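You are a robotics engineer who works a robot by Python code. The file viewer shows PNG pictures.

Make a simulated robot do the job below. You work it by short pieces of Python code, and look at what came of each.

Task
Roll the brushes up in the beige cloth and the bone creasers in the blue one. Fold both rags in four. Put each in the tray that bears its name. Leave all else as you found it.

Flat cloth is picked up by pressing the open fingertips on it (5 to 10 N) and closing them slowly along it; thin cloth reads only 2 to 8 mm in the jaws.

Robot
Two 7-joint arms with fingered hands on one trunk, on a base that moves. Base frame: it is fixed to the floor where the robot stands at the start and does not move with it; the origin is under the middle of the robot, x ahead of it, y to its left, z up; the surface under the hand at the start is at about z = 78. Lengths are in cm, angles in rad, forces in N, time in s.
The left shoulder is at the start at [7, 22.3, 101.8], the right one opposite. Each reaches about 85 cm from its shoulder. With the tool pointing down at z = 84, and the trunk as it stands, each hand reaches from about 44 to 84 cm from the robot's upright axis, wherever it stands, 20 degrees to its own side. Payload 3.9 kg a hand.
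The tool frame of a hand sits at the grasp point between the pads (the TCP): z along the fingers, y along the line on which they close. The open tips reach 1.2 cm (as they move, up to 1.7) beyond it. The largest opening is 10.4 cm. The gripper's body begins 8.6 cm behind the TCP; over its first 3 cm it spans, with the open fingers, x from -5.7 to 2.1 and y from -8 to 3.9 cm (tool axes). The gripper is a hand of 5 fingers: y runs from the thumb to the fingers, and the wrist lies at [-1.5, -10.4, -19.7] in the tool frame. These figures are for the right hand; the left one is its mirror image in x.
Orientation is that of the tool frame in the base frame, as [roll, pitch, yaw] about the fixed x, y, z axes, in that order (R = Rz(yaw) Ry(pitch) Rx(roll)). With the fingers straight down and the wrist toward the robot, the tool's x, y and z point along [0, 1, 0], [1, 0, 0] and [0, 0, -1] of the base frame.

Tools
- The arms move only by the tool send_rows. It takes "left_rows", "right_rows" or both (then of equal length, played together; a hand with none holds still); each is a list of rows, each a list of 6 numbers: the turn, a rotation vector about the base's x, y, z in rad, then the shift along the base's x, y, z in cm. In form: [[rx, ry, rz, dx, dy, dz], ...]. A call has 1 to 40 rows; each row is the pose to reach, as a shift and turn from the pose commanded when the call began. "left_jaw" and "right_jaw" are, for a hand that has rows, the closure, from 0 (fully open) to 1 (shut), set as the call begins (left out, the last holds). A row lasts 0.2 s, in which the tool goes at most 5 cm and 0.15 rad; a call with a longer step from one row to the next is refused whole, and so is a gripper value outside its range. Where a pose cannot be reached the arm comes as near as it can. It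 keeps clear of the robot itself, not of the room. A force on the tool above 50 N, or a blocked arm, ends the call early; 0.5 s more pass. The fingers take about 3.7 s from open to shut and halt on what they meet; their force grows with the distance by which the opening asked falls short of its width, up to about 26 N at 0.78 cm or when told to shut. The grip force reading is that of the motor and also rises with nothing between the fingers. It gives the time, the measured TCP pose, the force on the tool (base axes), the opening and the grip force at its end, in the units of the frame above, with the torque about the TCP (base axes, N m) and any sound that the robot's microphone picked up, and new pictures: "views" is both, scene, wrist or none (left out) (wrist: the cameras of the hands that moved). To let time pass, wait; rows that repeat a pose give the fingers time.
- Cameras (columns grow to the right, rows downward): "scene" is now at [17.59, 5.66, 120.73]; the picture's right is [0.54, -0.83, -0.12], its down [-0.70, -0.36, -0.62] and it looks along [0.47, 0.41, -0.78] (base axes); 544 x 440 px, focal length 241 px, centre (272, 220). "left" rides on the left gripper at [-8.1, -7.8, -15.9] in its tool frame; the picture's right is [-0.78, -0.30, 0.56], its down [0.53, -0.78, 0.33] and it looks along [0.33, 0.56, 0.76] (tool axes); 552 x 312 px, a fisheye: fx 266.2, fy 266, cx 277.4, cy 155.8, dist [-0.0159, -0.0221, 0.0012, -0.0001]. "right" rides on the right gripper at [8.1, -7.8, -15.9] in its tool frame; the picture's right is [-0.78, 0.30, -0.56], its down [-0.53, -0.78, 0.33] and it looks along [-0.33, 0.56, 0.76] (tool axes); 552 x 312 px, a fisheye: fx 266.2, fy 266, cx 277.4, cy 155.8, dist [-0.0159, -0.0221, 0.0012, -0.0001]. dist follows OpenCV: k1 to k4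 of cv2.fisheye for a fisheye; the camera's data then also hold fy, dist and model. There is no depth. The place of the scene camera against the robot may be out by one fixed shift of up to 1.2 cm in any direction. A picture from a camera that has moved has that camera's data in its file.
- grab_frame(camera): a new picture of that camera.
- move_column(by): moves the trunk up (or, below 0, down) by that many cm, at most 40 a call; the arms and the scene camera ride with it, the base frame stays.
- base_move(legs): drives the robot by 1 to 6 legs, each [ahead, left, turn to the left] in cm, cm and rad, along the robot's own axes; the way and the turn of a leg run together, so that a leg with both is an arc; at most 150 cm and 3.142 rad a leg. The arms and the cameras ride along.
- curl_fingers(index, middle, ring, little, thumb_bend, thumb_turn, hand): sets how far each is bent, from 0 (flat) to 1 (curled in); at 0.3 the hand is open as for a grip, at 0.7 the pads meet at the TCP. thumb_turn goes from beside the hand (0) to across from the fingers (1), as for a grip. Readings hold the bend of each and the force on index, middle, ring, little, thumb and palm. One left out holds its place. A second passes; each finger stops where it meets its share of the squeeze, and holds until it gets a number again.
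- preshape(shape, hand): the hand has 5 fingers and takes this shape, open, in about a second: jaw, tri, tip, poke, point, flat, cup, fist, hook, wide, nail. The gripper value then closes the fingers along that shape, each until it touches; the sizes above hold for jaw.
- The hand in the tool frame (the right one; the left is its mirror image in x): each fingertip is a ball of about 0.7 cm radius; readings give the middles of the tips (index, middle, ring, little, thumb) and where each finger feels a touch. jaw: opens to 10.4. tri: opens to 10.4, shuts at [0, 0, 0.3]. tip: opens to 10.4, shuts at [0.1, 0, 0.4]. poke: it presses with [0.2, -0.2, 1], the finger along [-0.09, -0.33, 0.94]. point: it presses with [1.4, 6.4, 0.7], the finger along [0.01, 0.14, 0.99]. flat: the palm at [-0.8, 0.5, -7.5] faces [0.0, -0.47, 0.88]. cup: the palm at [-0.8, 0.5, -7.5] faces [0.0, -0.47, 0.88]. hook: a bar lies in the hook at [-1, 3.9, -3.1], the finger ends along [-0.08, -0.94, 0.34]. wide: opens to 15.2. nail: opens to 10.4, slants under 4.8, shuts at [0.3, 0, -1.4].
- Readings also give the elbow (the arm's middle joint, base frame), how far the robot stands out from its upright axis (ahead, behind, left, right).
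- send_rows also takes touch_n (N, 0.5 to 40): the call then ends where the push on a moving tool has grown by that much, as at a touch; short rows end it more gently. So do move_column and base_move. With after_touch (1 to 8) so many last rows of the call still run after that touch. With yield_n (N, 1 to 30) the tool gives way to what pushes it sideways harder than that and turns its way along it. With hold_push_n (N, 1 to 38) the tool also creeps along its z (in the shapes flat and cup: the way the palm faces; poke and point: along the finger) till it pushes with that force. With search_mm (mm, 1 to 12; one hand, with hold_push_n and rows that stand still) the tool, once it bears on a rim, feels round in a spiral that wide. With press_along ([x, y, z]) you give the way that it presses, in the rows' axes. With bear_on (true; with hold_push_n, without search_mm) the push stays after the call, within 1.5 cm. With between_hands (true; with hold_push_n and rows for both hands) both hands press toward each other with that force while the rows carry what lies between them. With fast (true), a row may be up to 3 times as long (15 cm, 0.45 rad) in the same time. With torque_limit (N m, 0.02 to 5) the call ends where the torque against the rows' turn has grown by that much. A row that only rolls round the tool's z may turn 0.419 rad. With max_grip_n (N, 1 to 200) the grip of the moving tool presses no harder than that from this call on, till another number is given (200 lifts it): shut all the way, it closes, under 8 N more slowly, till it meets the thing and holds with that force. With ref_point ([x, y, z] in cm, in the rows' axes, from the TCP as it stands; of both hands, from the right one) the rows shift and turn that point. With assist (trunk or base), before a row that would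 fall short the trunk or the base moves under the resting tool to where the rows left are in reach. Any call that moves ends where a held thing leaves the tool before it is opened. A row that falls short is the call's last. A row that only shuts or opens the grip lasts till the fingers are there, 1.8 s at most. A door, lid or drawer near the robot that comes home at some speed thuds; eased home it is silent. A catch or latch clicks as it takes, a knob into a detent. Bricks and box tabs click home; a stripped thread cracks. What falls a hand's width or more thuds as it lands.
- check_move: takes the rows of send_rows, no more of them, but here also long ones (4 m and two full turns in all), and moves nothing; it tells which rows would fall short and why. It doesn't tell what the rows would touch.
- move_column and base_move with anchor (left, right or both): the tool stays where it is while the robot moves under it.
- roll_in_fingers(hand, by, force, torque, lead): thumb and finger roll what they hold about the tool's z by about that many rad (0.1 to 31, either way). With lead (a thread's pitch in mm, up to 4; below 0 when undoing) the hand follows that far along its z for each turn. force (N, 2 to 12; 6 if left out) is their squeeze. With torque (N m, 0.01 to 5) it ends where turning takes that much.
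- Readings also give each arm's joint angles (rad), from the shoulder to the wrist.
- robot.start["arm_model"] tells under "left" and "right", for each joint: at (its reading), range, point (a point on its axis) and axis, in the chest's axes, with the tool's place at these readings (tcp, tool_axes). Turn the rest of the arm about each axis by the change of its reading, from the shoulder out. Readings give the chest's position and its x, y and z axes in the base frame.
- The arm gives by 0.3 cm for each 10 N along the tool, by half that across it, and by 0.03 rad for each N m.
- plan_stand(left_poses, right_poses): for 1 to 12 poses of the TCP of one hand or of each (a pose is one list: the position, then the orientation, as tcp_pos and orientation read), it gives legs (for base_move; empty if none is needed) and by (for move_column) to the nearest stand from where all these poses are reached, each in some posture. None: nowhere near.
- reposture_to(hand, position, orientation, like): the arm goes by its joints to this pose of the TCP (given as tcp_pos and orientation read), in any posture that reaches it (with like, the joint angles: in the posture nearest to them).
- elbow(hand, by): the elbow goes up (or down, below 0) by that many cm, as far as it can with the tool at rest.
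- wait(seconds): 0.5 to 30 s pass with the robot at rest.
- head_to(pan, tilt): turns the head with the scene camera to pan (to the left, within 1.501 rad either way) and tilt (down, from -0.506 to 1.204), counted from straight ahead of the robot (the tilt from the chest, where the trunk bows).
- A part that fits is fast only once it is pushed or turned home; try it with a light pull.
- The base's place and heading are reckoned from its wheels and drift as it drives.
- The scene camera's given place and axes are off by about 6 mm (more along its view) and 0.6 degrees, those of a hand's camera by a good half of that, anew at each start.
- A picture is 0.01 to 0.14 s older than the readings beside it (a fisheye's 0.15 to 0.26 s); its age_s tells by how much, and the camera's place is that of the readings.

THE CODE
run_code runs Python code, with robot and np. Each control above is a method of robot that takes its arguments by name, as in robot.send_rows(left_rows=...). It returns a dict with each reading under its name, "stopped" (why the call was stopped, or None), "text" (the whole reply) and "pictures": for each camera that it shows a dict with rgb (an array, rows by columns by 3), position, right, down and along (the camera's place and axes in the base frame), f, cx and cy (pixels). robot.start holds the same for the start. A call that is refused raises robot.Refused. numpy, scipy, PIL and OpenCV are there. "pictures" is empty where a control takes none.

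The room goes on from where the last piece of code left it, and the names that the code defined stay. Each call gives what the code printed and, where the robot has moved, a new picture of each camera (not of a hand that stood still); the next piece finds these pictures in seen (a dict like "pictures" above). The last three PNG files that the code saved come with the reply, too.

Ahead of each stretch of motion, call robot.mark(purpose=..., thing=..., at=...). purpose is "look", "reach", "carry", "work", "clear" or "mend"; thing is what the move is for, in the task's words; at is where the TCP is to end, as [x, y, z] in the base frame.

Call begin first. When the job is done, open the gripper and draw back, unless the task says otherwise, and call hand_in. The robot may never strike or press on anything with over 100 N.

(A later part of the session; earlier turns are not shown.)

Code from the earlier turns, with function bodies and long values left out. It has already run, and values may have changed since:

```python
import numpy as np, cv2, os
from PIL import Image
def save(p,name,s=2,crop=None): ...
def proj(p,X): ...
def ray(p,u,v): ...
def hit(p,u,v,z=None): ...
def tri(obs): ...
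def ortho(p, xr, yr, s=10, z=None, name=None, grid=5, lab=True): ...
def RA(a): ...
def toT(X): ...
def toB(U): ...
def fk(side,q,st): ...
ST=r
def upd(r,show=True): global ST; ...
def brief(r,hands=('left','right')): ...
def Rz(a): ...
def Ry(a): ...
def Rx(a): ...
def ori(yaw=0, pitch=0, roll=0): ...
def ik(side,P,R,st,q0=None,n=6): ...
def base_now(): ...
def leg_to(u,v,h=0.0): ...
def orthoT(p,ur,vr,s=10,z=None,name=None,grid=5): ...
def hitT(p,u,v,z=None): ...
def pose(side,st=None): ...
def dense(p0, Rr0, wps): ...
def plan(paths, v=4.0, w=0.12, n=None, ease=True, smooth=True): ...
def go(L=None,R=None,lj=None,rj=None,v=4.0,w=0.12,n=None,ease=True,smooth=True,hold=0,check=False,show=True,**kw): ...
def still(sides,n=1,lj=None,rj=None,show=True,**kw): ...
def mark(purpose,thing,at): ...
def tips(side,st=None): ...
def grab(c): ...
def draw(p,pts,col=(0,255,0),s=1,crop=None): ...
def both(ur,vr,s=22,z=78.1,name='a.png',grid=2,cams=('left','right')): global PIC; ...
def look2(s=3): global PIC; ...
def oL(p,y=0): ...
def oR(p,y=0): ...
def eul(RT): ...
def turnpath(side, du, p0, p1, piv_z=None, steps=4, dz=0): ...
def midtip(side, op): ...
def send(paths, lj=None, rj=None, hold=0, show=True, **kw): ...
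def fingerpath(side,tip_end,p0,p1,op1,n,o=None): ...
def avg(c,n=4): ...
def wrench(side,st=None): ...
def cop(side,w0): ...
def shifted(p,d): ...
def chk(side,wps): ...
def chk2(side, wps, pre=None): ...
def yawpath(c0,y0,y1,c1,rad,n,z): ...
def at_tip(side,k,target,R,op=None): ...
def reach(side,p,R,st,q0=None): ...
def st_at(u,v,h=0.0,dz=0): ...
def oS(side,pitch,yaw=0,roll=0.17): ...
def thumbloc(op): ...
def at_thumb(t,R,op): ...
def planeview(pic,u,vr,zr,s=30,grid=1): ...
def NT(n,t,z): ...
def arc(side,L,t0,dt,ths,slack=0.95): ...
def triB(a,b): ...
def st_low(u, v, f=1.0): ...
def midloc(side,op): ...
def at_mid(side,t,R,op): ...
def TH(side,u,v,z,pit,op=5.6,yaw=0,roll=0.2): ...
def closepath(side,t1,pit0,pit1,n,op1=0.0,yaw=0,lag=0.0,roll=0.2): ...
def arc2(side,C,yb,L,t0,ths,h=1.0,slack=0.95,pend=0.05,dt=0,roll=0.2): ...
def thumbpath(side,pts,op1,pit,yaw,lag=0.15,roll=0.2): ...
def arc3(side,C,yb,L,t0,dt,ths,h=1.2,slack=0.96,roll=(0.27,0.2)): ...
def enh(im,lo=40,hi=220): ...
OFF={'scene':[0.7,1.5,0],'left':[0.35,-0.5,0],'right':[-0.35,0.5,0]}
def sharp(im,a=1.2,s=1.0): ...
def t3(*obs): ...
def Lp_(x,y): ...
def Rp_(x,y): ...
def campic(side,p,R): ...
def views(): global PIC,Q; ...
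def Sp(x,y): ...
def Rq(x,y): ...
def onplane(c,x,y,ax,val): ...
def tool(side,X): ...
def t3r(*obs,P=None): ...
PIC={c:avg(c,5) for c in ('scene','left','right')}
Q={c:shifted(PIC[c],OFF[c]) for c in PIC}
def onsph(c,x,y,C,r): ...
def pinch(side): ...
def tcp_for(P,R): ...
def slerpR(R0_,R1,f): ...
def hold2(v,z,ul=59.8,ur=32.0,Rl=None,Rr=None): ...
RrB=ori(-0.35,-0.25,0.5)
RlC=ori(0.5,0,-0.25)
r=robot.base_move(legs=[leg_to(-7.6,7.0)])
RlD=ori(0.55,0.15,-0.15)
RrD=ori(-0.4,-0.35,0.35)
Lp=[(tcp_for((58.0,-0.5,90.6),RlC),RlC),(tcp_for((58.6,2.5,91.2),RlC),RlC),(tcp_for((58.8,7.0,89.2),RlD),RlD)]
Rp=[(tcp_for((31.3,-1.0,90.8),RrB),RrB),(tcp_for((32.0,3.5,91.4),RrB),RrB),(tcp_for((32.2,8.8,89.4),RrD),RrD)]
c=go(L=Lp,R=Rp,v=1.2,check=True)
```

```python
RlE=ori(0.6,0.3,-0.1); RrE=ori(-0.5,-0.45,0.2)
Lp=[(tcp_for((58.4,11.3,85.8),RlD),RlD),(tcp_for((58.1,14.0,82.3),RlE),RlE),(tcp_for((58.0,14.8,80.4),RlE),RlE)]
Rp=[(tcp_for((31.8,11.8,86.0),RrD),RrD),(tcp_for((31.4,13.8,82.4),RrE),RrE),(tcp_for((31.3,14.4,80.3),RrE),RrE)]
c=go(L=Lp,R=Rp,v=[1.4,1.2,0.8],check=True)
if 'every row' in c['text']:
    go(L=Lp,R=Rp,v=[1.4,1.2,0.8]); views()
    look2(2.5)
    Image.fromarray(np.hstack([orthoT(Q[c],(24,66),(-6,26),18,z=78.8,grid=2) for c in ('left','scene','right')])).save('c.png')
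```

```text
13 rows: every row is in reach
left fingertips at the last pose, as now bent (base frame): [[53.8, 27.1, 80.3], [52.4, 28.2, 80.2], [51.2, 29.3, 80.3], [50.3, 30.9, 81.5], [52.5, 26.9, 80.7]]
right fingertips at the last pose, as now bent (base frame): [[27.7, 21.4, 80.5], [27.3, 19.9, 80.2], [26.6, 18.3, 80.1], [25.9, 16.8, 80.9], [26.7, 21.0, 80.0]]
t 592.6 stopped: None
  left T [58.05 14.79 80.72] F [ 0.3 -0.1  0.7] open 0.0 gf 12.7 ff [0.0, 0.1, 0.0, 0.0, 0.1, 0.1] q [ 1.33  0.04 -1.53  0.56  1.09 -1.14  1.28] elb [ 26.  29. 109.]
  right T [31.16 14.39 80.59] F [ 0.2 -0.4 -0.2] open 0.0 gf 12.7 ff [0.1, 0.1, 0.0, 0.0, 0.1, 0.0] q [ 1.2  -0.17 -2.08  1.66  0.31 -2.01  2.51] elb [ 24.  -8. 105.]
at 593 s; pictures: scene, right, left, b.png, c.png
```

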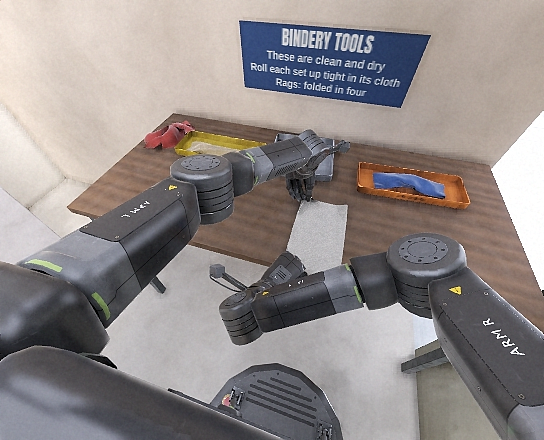

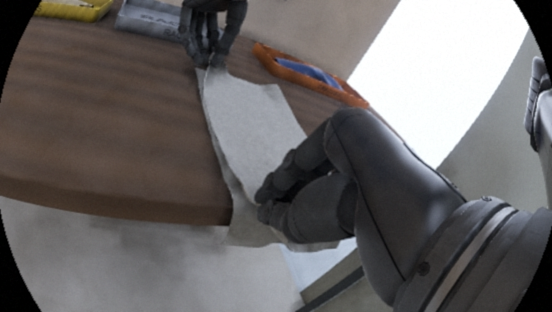

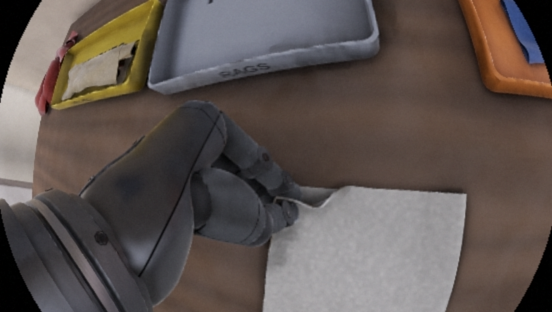

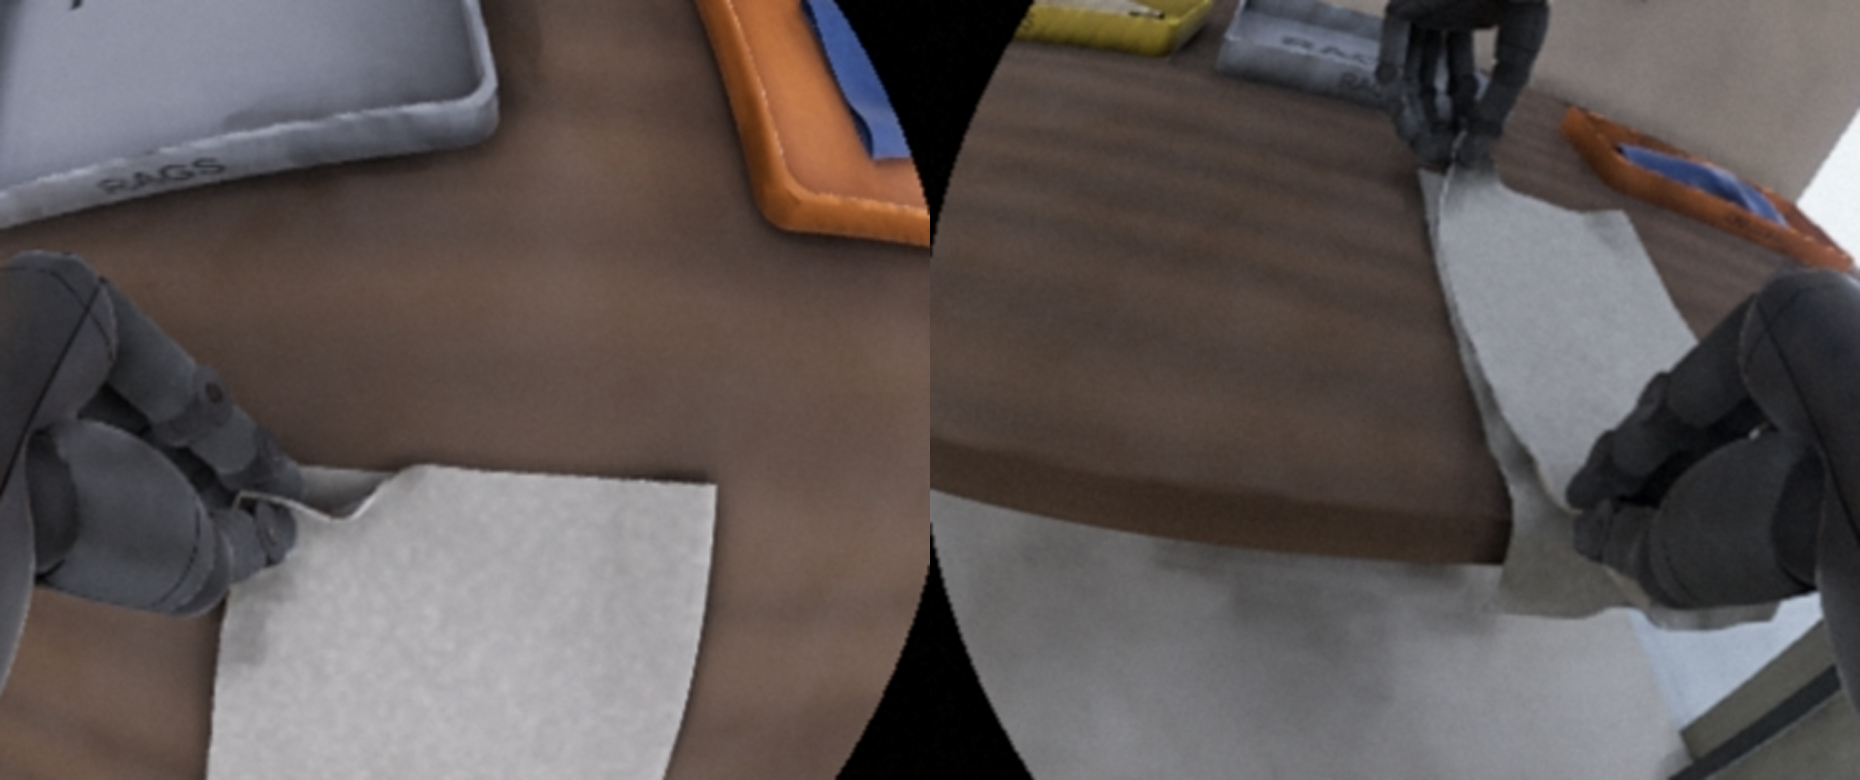

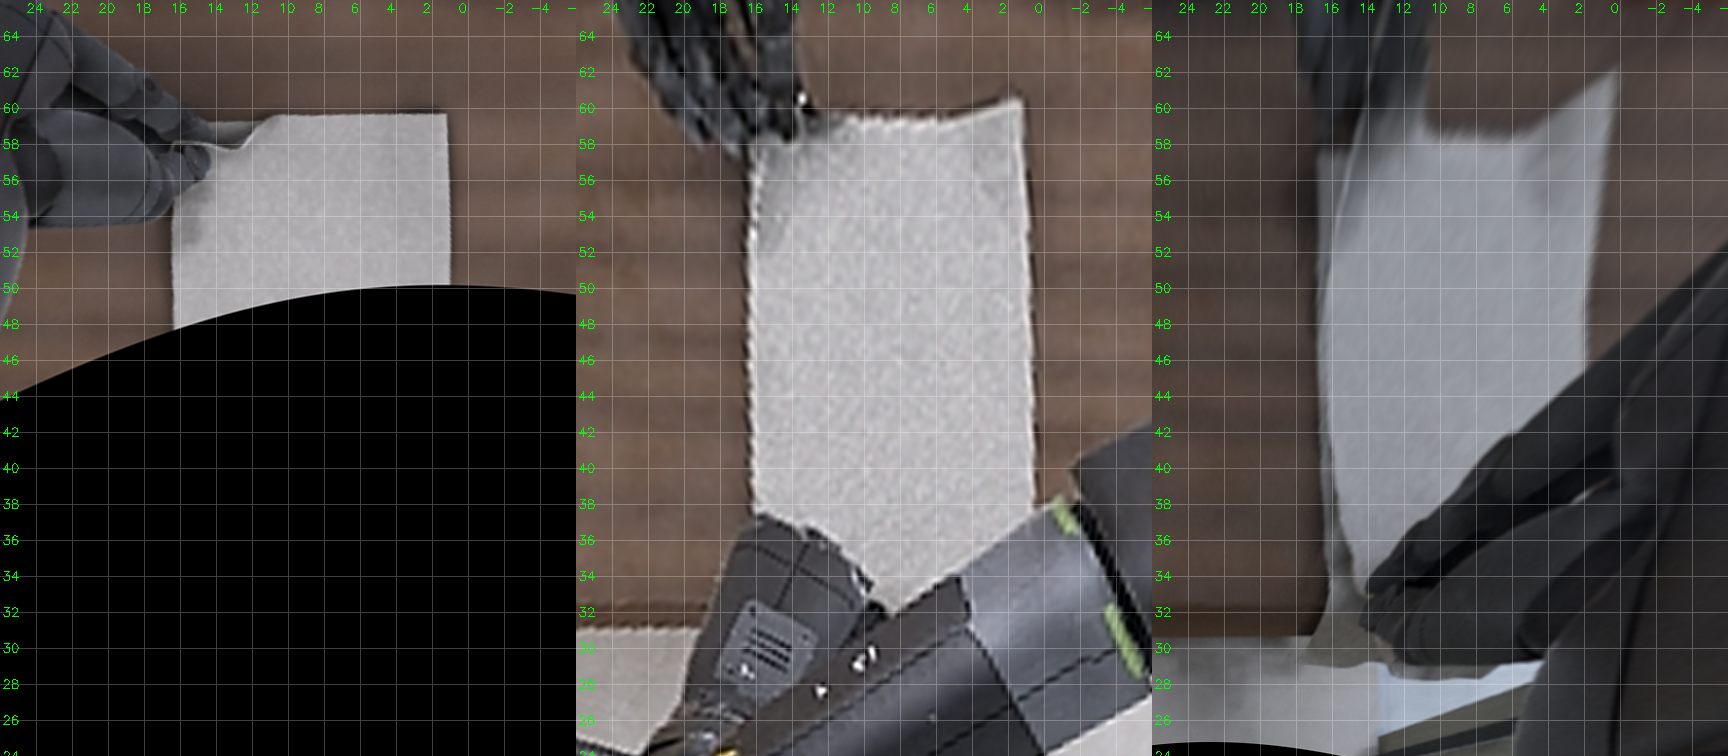

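```python
def relpath(side,n,op1,keep,lift=0.0,extra=(0,0,0)):
    # open about the thumb (keep=4) or the middle finger (keep=1)
    p,R=pose(side); op0=ST[side+'_opening']; out=[]
    for k in range(1,n+1):
        op=min(op1,op0+2.8*max(0,0.2*k-0.25)); d=R[:,1]*(op-op0)/2*(1 if keep==4 else -1)
        out.append((p+d+np.array([0,0,lift])*k/n+np.array(extra)*k/n,R))
    return out
mark('clear','grey rag',(26,8,80))
send({'left':relpath('left',6,2.6,4,0.3),'right':relpath('right',6,2.6,1,0.3)},lj=0.75,rj=0.75)
pl,Rl=pose('left'); pr,Rr_=pose('right')
Lp=[(pl+[1.0,0.8,2.5],Rl),(np.array([53,18,88.]),ori(0.3,0,-0.2)),(np.array([36,19,86.]),ori(0,-0.6,-0.35)),TH('left',25.5,15.5,76.5,-1.0,5.6,0,0.4)]
Rp=[(pr+[-1.3,0.4,2.2],Rr_),(np.array([28,9,84.5]),ori(-0.25,-0.5,0.3)),(np.array([26.5,2,81.5]),ori(0,-0.85,0.4)),TH('right',25.5,1.3,76.5,-1.0,5.6,0,0.4)]
c=go(L=Lp,R=Rp,v=[1.3,3,3.5,2.5],check=True)
look2(2.5)
```

```text
t 594.8 stopped: None
  left T [59.04 15.46 80.61] F [ 0.1 -0.1  0.4] open 2.64 gf 0.1 ff [0.0, 0.0, 0.0, 0.0, 0.1, 0.0] q [ 1.33 -0.02 -1.51  0.41  1.11 -1.11  1.18] elb [ 26.  27. 110.]
  right T [30.17 14.9  80.38] F [ 0.3 -0.5 -0.1] open 2.77 gf 0.0 ff [0.1, 0.0, 0.1, 0.0, 0.0, 0.0] q [ 1.23 -0.22 -2.13  1.65  0.38 -2.02  2.58] elb [ 23.  -6. 106.]
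20 rows: every row is in reach
left fingertips at the last pose, as now bent (base frame): [[24.3, 21.0, 81.2], [24.6, 22.6, 81.0], [24.4, 24.3, 80.8], [23.6, 26.1, 81.2], [22.2, 21.1, 77.7]]
right fingertips at the last pose, as now bent (base frame): [[27.2, 8.3, 81.2], [28.1, 6.9, 80.8], [28.8, 5.3, 80.6], [28.8, 3.5, 81.2], [25.3, 7.2, 77.7]]
at 595 s; pictures: scene, right, left, b.png
```

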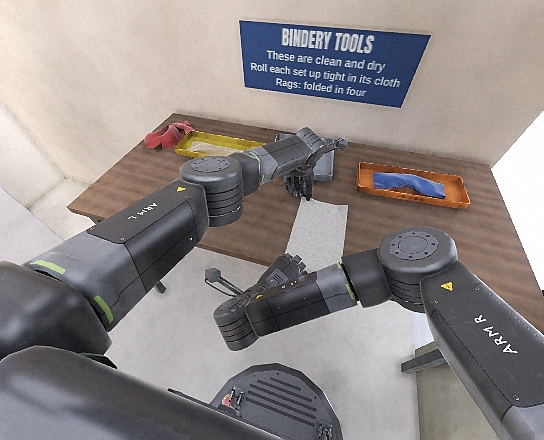

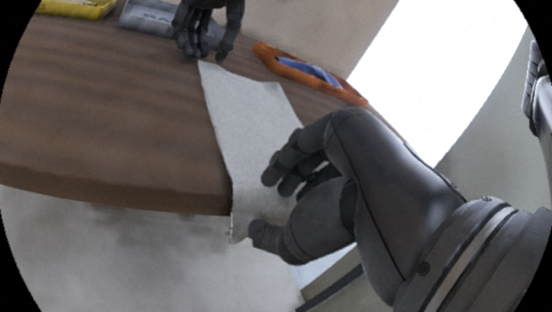

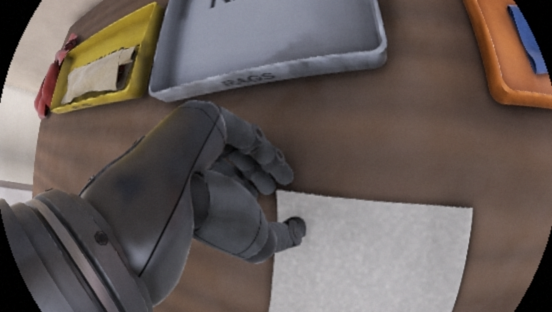

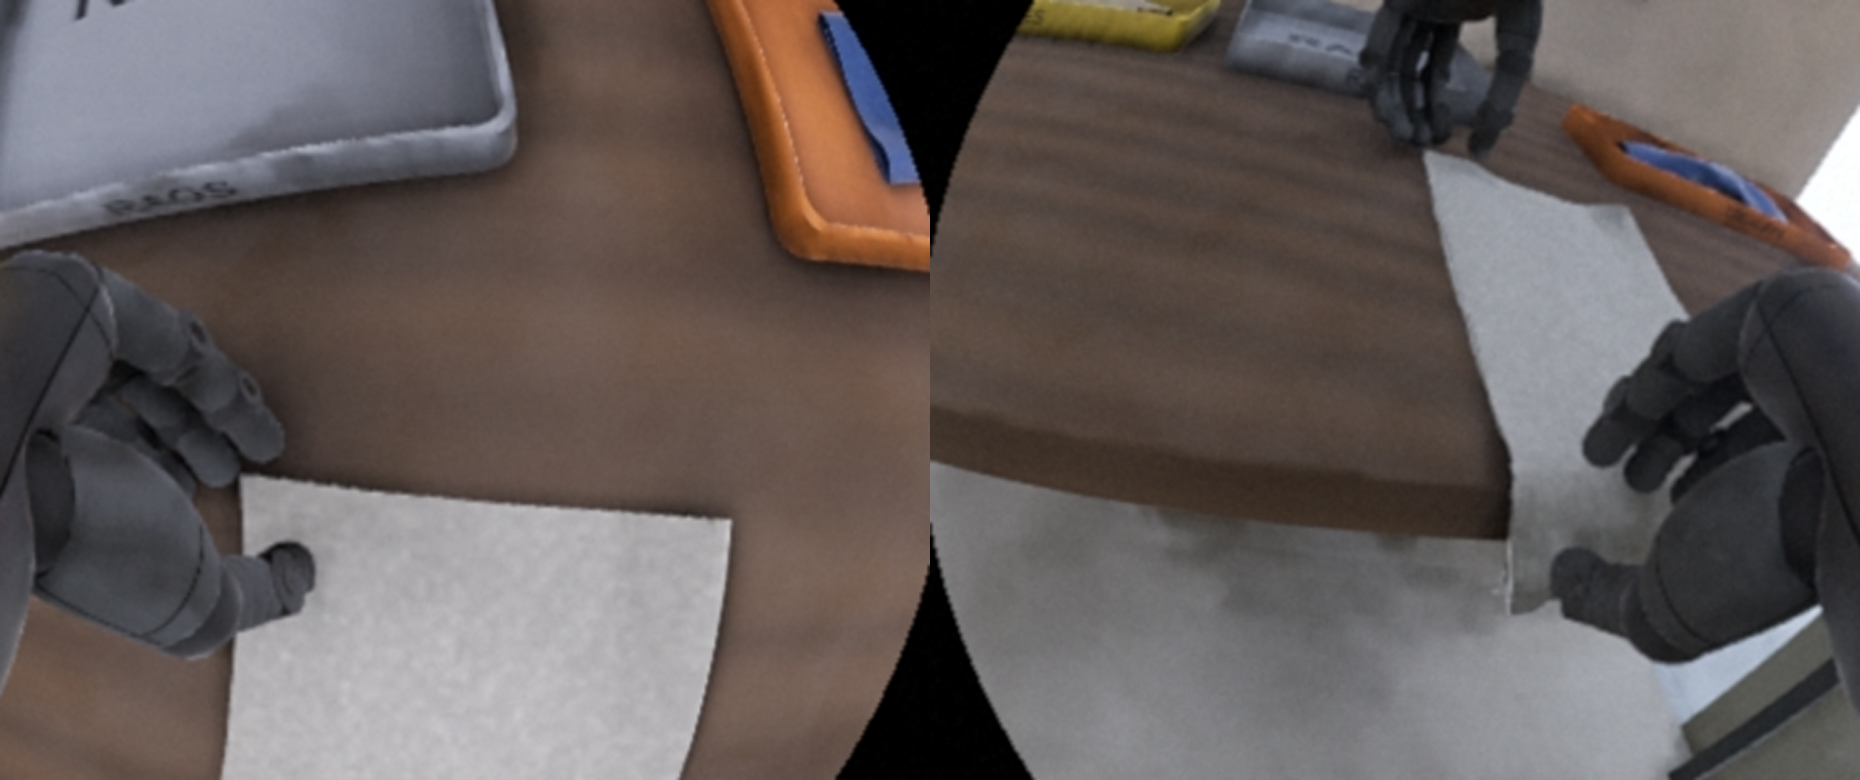

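```python
mark('reach','grey rag',(31,8,78.5))
Lp[-1]=TH('left',26,15.0,74.5,-1.0,5.6,0,0.4); Rp[-1]=TH('right',26,1.5,74.5,-1.0,5.6,0,0.4)
go(L=Lp,R=Rp,v=[1.3,3,3.5,2.5],lj=0.46,rj=0.46)
views(); print(tips('left')[4],tips('right')[4])
Image.fromarray(np.vstack([planeview(Q[c],30.3,(-6,22),(71,82),s=45) for c in ('left','right')])).save('a.png')
Image.fromarray(orthoT(Q['scene'],(24,66),(-6,26),18,z=78.6,grid=2)).save('c.png')
```

```text
t 600.5 stopped: None
  left T [27.8  15.13 77.62] F [-0.4  0.3  0.8] open 5.51 gf 0.1 ff [0.1, 0.1, 0.0, 0.1, 0.0, 0.1] q [ 0.6   0.7  -1.92  1.8  -1.4  -1.42  2.37] elb [ 8. 49. 96.]
  right T [27.63  1.46 77.55] F [0.6 0.1 0. ] open 5.48 gf 0.0 ff [0.0, 0.0, 0.1, 0.0, 0.0, 0.1] q [ 0.95  0.43 -2.42  1.79 -1.08 -1.79  2.45] elb [ 18. -28.  99.]
[26.09303526 15.05748021 74.43676932] [25.81086244  1.62421509 74.3991541 ]
at 601 s; pictures: scene, right, left, a.png, c.png
```

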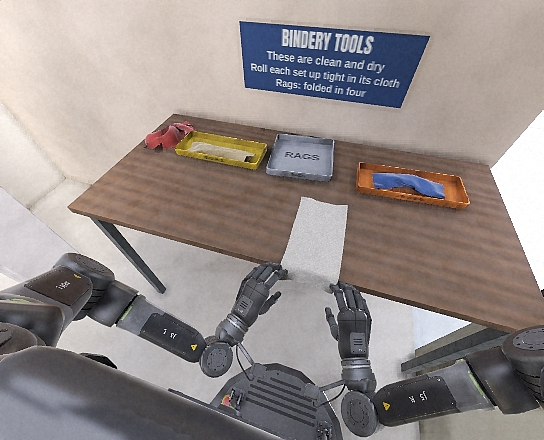

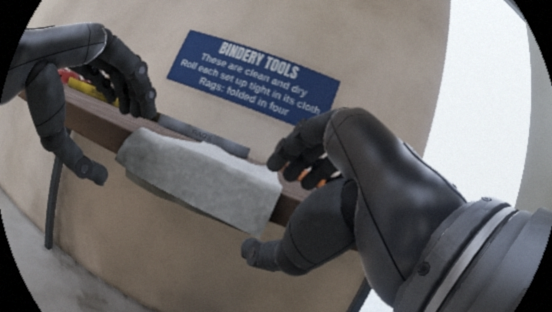

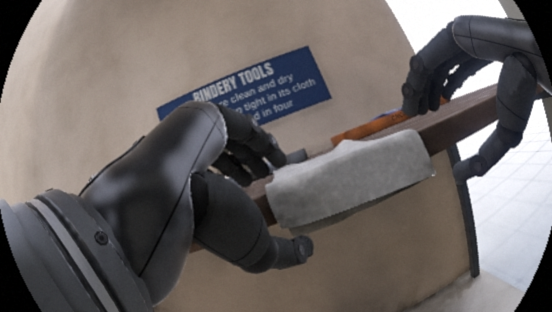

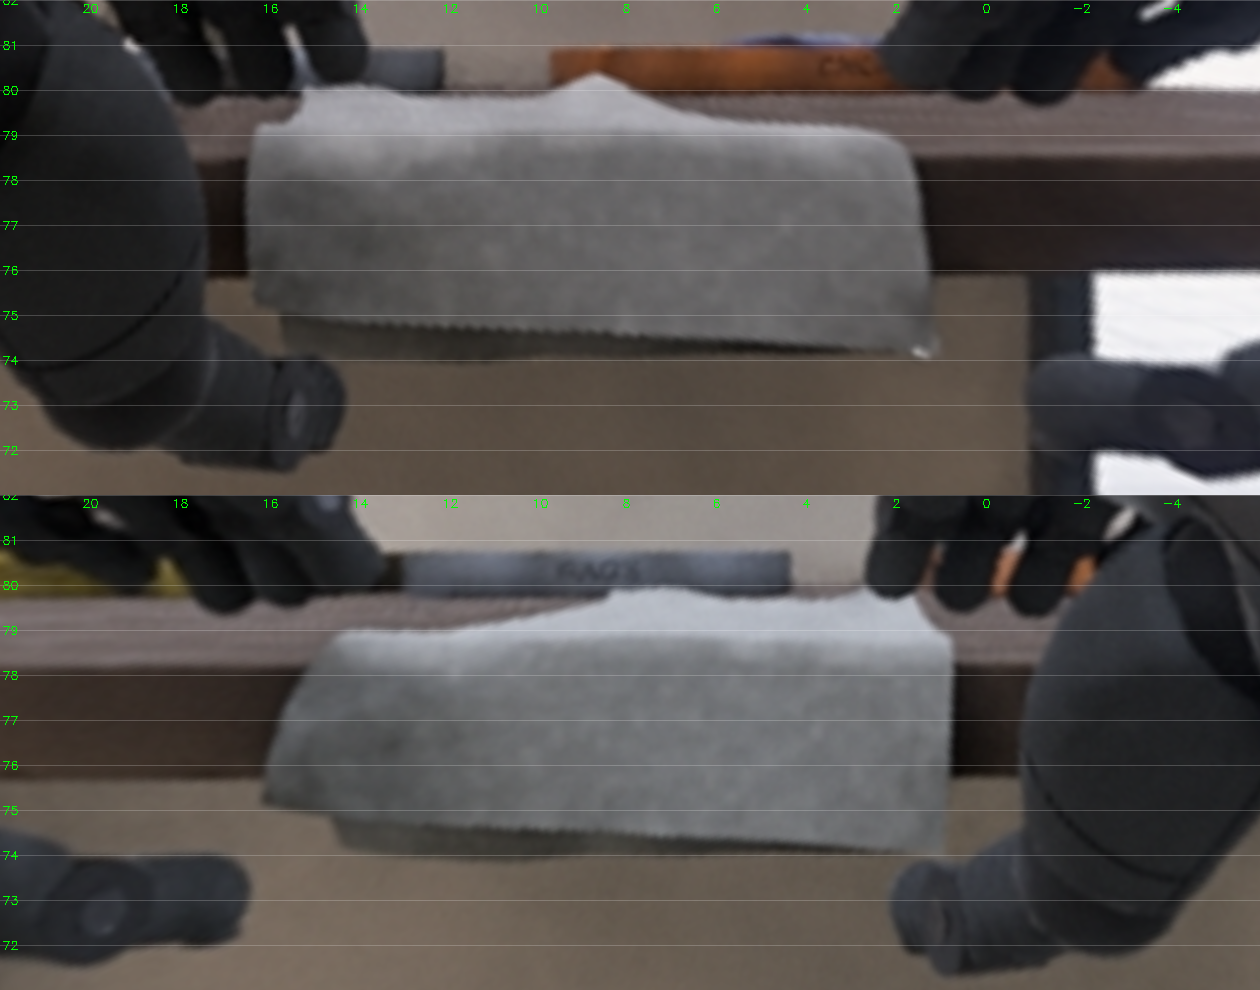

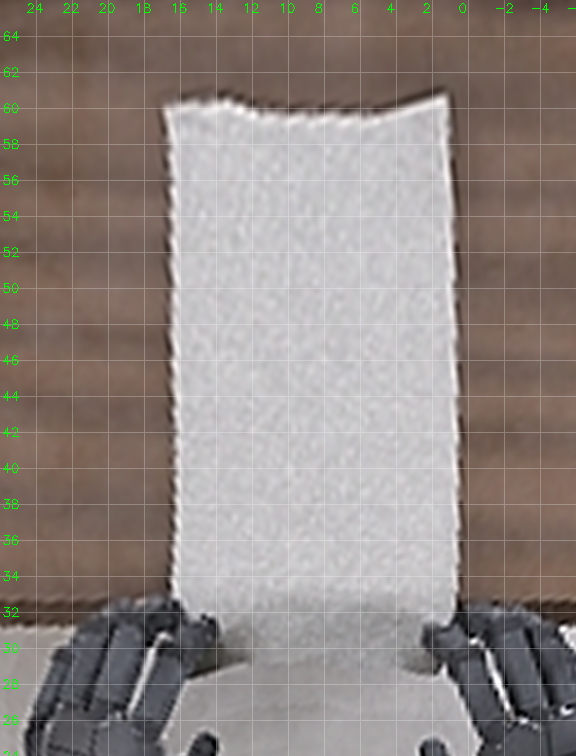

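```python
VL,VR=13.9,2.6
def two(u,z,pit,op=6.0,dl=0,dr=0): return TH('left',u,VL+dl,z,pit,op,0,0.4),TH('right',u,VR+dr,z,pit,op,0,0.4)
W=[two(28.5,72.4,-1.3,6.0,0.5,-0.5),two(31.0,72.05,-1.45),two(33.7,72.05,-1.45)]
c=go(L=[w[0] for w in W],R=[w[1] for w in W],v=[1.5,1.2,1.0],check=True)
if 'every row' in c['text']:
    go(L=[w[0] for w in W],R=[w[1] for w in W],v=[1.5,1.2,1.0],lj=0.41,rj=0.41)
    print(tips('left').round(1),tips('right').round(1)); look2(2.5)
```

```text
9 rows: every row is in reach
left fingertips at the last pose, as now bent (base frame): [[30.5, 20.7, 79.3], [30.8, 22.4, 79.3], [30.8, 24.0, 79.2], [29.8, 25.8, 79.5], [29.7, 21.2, 72.2]]
right fingertips at the last pose, as now bent (base frame): [[32.9, 10.9, 79.3], [33.9, 9.5, 79.2], [34.6, 7.9, 79.2], [34.5, 5.9, 79.4], [32.3, 10.1, 72.2]]
t 602.8 stopped: None
  left T [33.87 14.01 75.82] F [-0.6  0.   0.7] open 6.14 gf 0.0 ff [0.0, 0.1, 0.0, 0.0, 0.0, 0.0] q [ 0.58  0.41 -1.89  1.14 -1.69 -1.65  2.64] elb [10. 41. 92.]
  right T [33.9   2.47 75.81] F [ 1.   0.1 -0.6] open 6.04 gf 0.0 ff [0.1, 0.0, 0.0, 0.0, 0.1, 0.1] q [ 0.64  0.33 -2.    1.12 -1.58 -1.71  2.61] elb [ 12. -24.  92.]
[[34.5 13.3 79.6]
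 [35.1 14.8 79.4]
 [35.5 16.4 79.4]
 [34.9 18.4 79.8]
 [33.7 13.9 71.9]] [[34.5  3.1 79.4]
 [35.1  1.6 79.5]
 [35.5 -0.1 79.4]
 [35.  -2.  79.8]
 [33.7  2.6 71.9]]
at 603 s; pictures: scene, right, left, b.png
```

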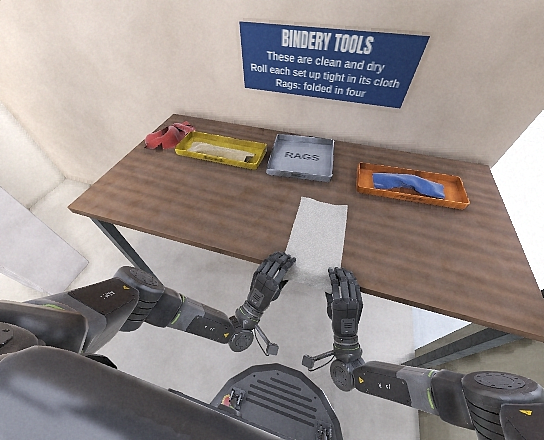

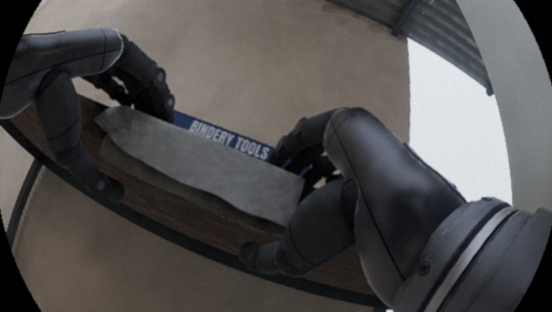

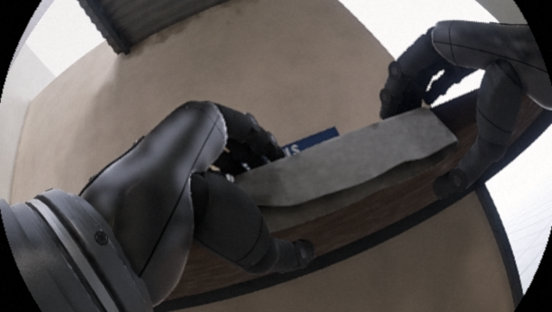

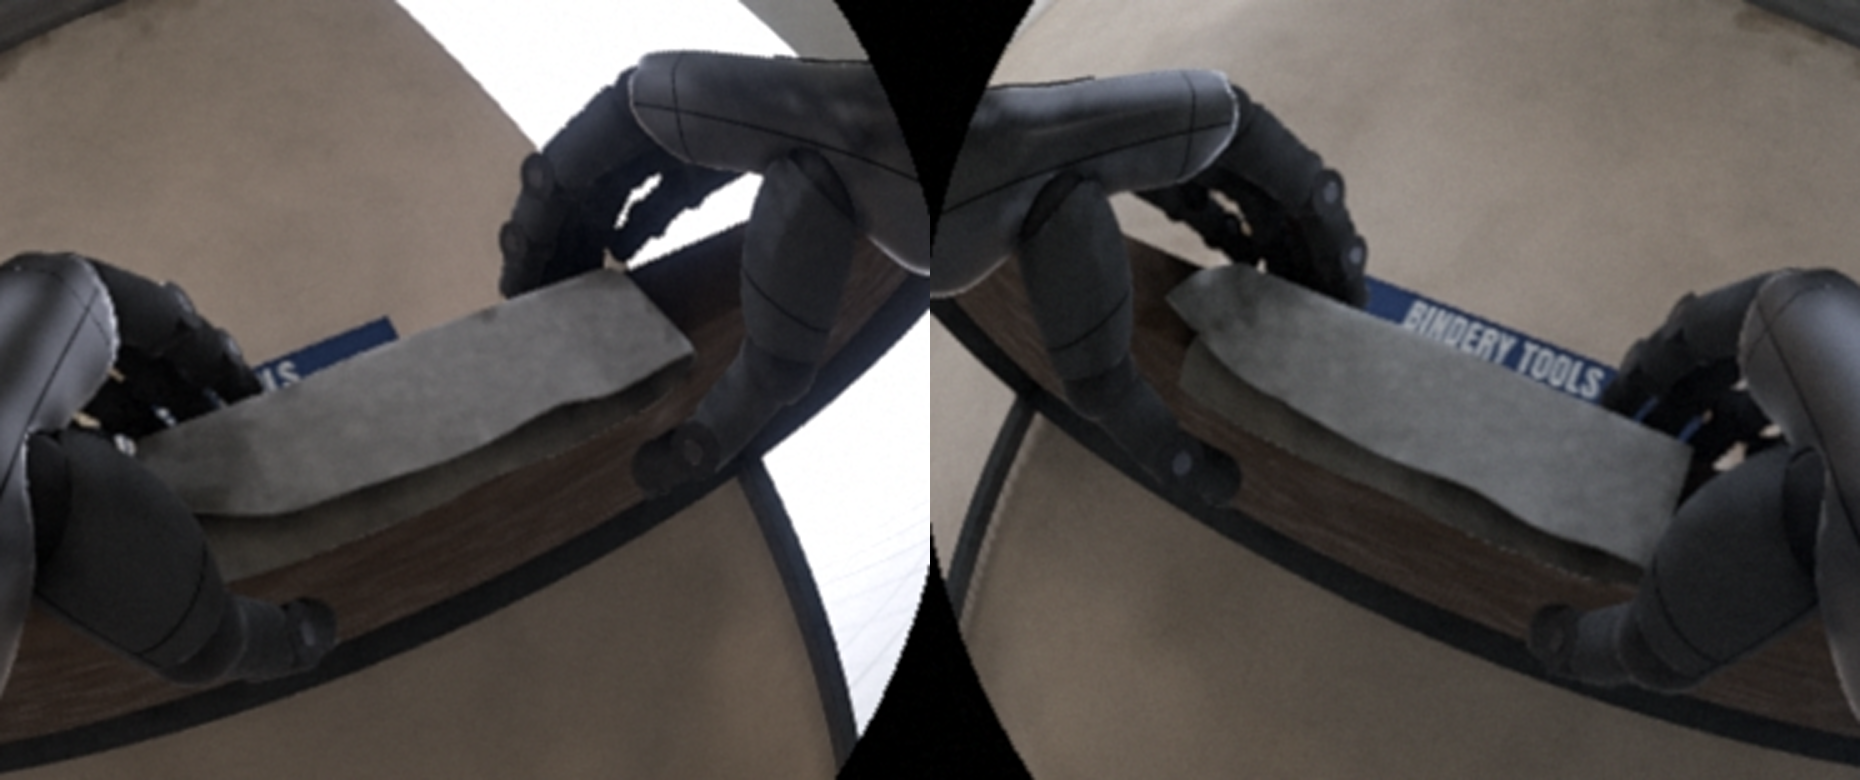

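```python
def rayto(pic,PT): 
    uv=proj(pic,toB(np.array(PT,float))); return (pic,uv[0],uv[1])
Qn={c:shifted(PIC[c],OFF[c]) for c in ('left','right')}
for nm,o in dict(botL=[rayto(Q['right'],(30.3,14.4,74.15)),(Qn['right'],100,155)],topL=[rayto(Q['right'],(30.3,16.1,75.15)),(Qn['right'],(1168-930)/2.5,300/2.5)],botR=[rayto(Q['left'],(30.3,1.15,74.15)),(Qn['left'],456,150)],topR=[rayto(Q['left'],(30.3,1.3,74.2)),(Qn['left'],180+693/2.5,355/2.5)]).items():
    X,e=tri(o); print(nm,toT(X).round(1),np.round(e,2))
```

```text
botL [32.3 15.4 73.6] [0.07 0.07]
topL [30.2 16.  75.2] [0.04 0.04]
botR [31.8  0.5 73.8] [0.15 0.15]
topR [30.7  1.  74.1] [0.05 0.05]
at 603 s; pictures: none, as the robot has not moved
```

```python
W=[two(33.6,73.3,-1.5),two(32.5,74.0,-1.55),two(31.4,74.8,-1.55),two(30.8,75.8,-1.5),two(30.6,76.9,-1.4)]
c=go(L=[w[0] for w in W],R=[w[1] for w in W],v=0.8,check=True)
if 'every row' in c['text']:
    go(L=[w[0] for w in W],R=[w[1] for w in W],v=0.8)
    print(tips('left')[4].round(1),tips('right')[4].round(1)); look2(2.5)
    p=avg('scene',3); save(p,'a.png',9,crop=(255,235,375,325))
```

```text
10 rows: every row is in reach
left fingertips at the last pose, as now bent (base frame): [[27.9, 20.1, 84.4], [28.2, 21.8, 84.2], [28.2, 23.4, 84.2], [27.2, 25.1, 84.6], [26.7, 20.5, 76.8]]
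right fingertips at the last pose, as now bent (base frame): [[30.2, 10.3, 84.3], [31.2, 8.9, 84.3], [32.0, 7.4, 84.2], [31.8, 5.4, 84.5], [29.3, 9.4, 76.8]]
t 605.3 stopped: None
  left T [30.98 14.04 80.63] F [-0.3  0.2  0.5] open 6.14 gf 0.1 ff [0.0, 0.0, 0.1, 0.0, 0.0, 0.0] q [ 0.61  0.56 -1.89  1.51 -1.68 -1.6   2.42] elb [10. 45. 94.]
  right T [31.    2.48 80.7 ] F [ 0.7  0.1 -0.9] open 6.04 gf 0.1 ff [0.0, 0.0, 0.0, 0.1, 0.1, 0.0] q [ 0.65  0.49 -1.95  1.49 -1.63 -1.63  2.39] elb [ 11. -29.  94.]
[30.6 14.  76.7] [30.6  2.5 76.8]
at 605 s; pictures: scene, right, left, b.png, a.png
```

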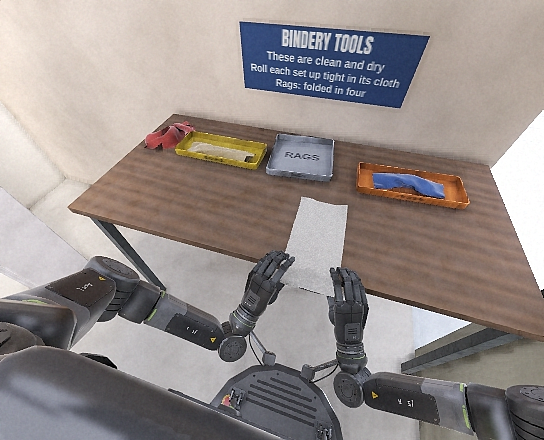

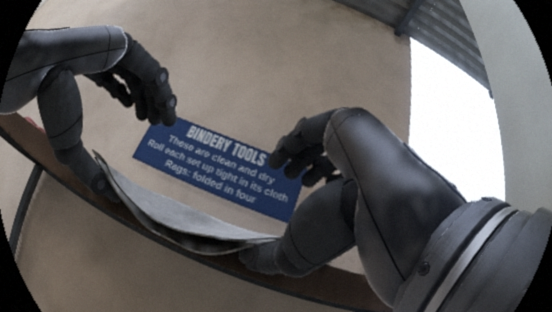

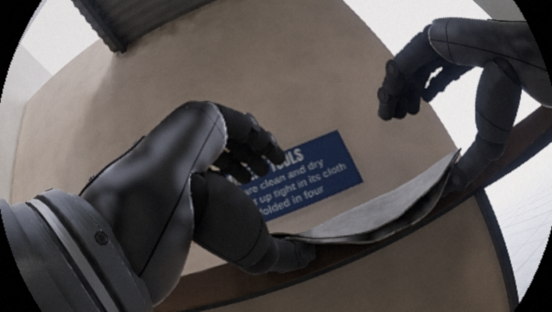

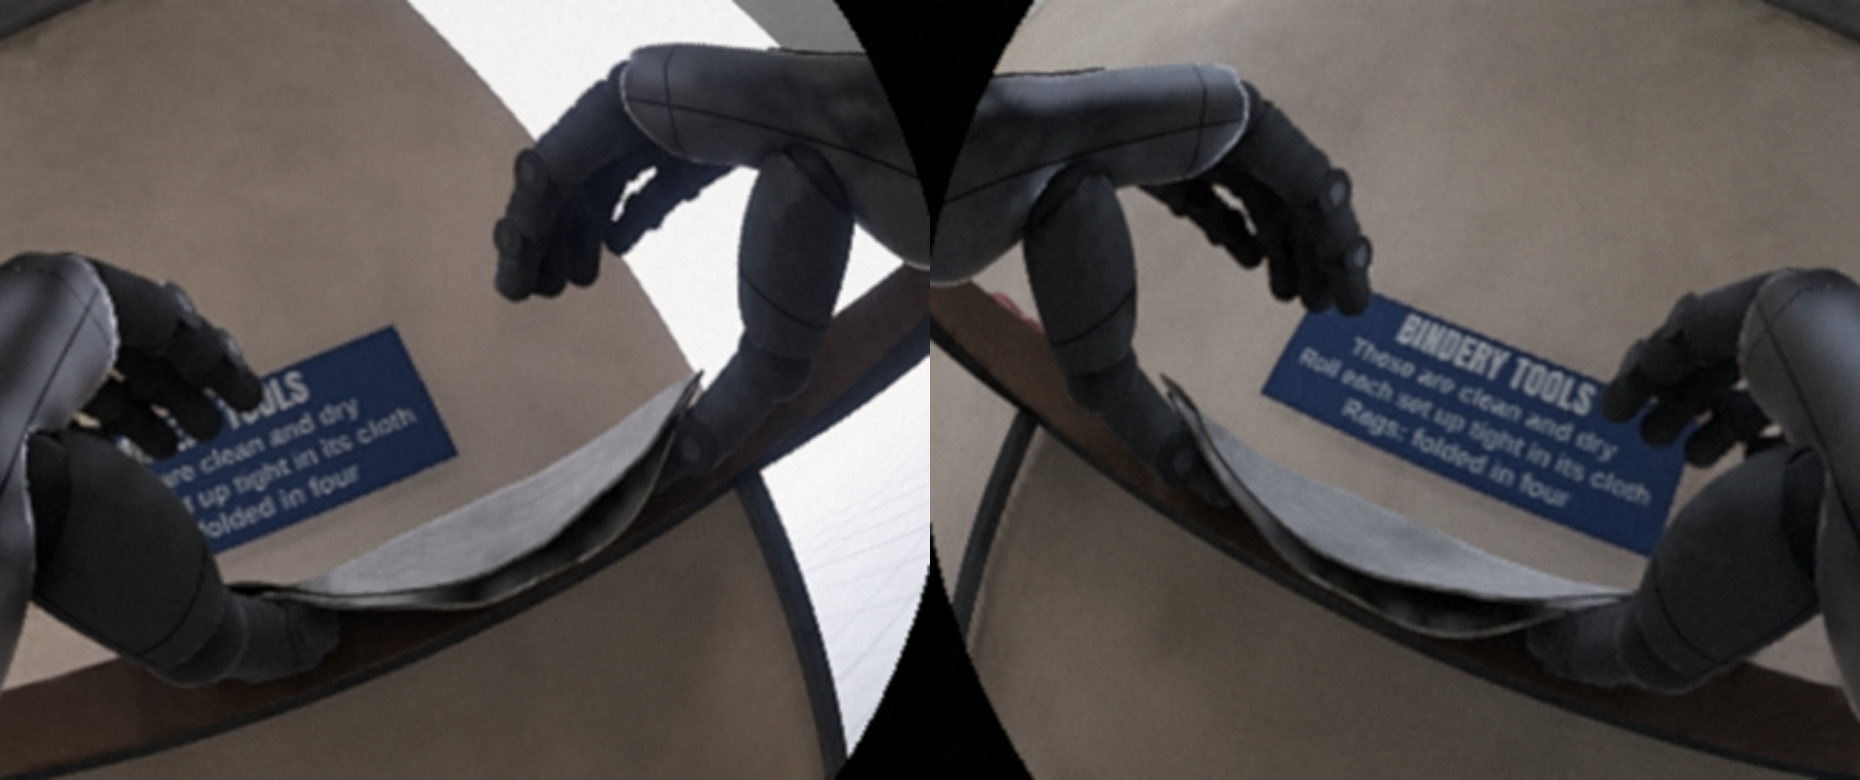

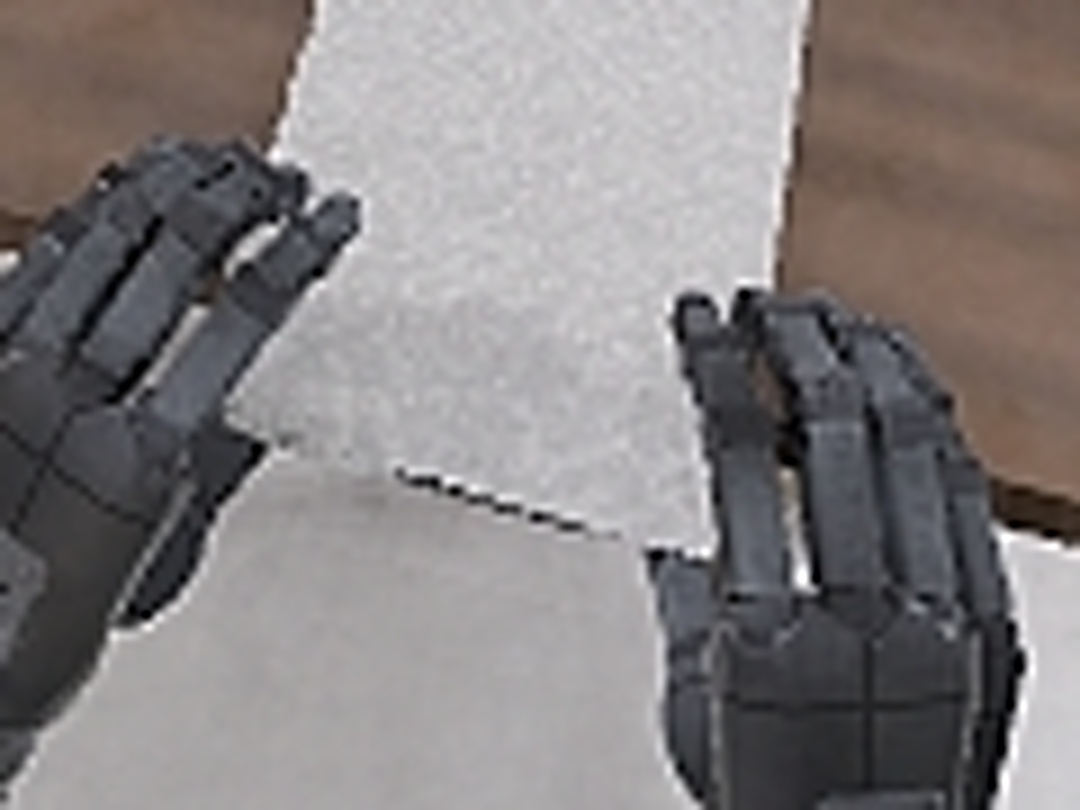

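```python
Qs=shifted(p,OFF['scene'])
print([hitT(Qs,255+x/9,235+y/9,78.0).round(1) for x,y in ((228,410),(720,555))])
mark('reach','grey rag',(31,8,78.5))
send({'left':closepath('left',(30.45,VL+0.25,77.7),-1.4,-1.2,12,roll=0.4),'right':closepath('right',(30.45,VR-0.25,77.7),-1.4,-1.2,12,roll=0.4)},lj=1,rj=1,hold=1,max_grip_n=12)
look2(2.5); p=avg('scene',3); Image.fromarray(orthoT(shifted(p,OFF['scene']),(22,66),(-6,24),20,z=78.5,grid=2)).save('a.png')
```

```text
[array([28.4, 15. , 78. ]), array([28.3,  0.6, 78. ])]
t 608.5 stopped: None
  left T [30.46 14.17 78.57] F [-1.1  0.2  1.3] open 0.0 gf 12.3 ff [0.0, 0.0, 0.1, 0.0, 0.0, 0.1] q [ 0.6   0.61 -1.88  1.61 -1.56 -1.48  2.44] elb [ 9. 47. 95.]
  right T [30.5   2.23 78.51] F [ 0.8  0.1 -0.7] open 0.0 gf 11.7 ff [0.1, 0.0, 0.0, 0.0, 0.0, 0.0] q [ 0.63  0.54 -1.93  1.6  -1.49 -1.52  2.38] elb [ 10. -31.  94.]
at 609 s; pictures: scene, right, left, b.png, a.png
```

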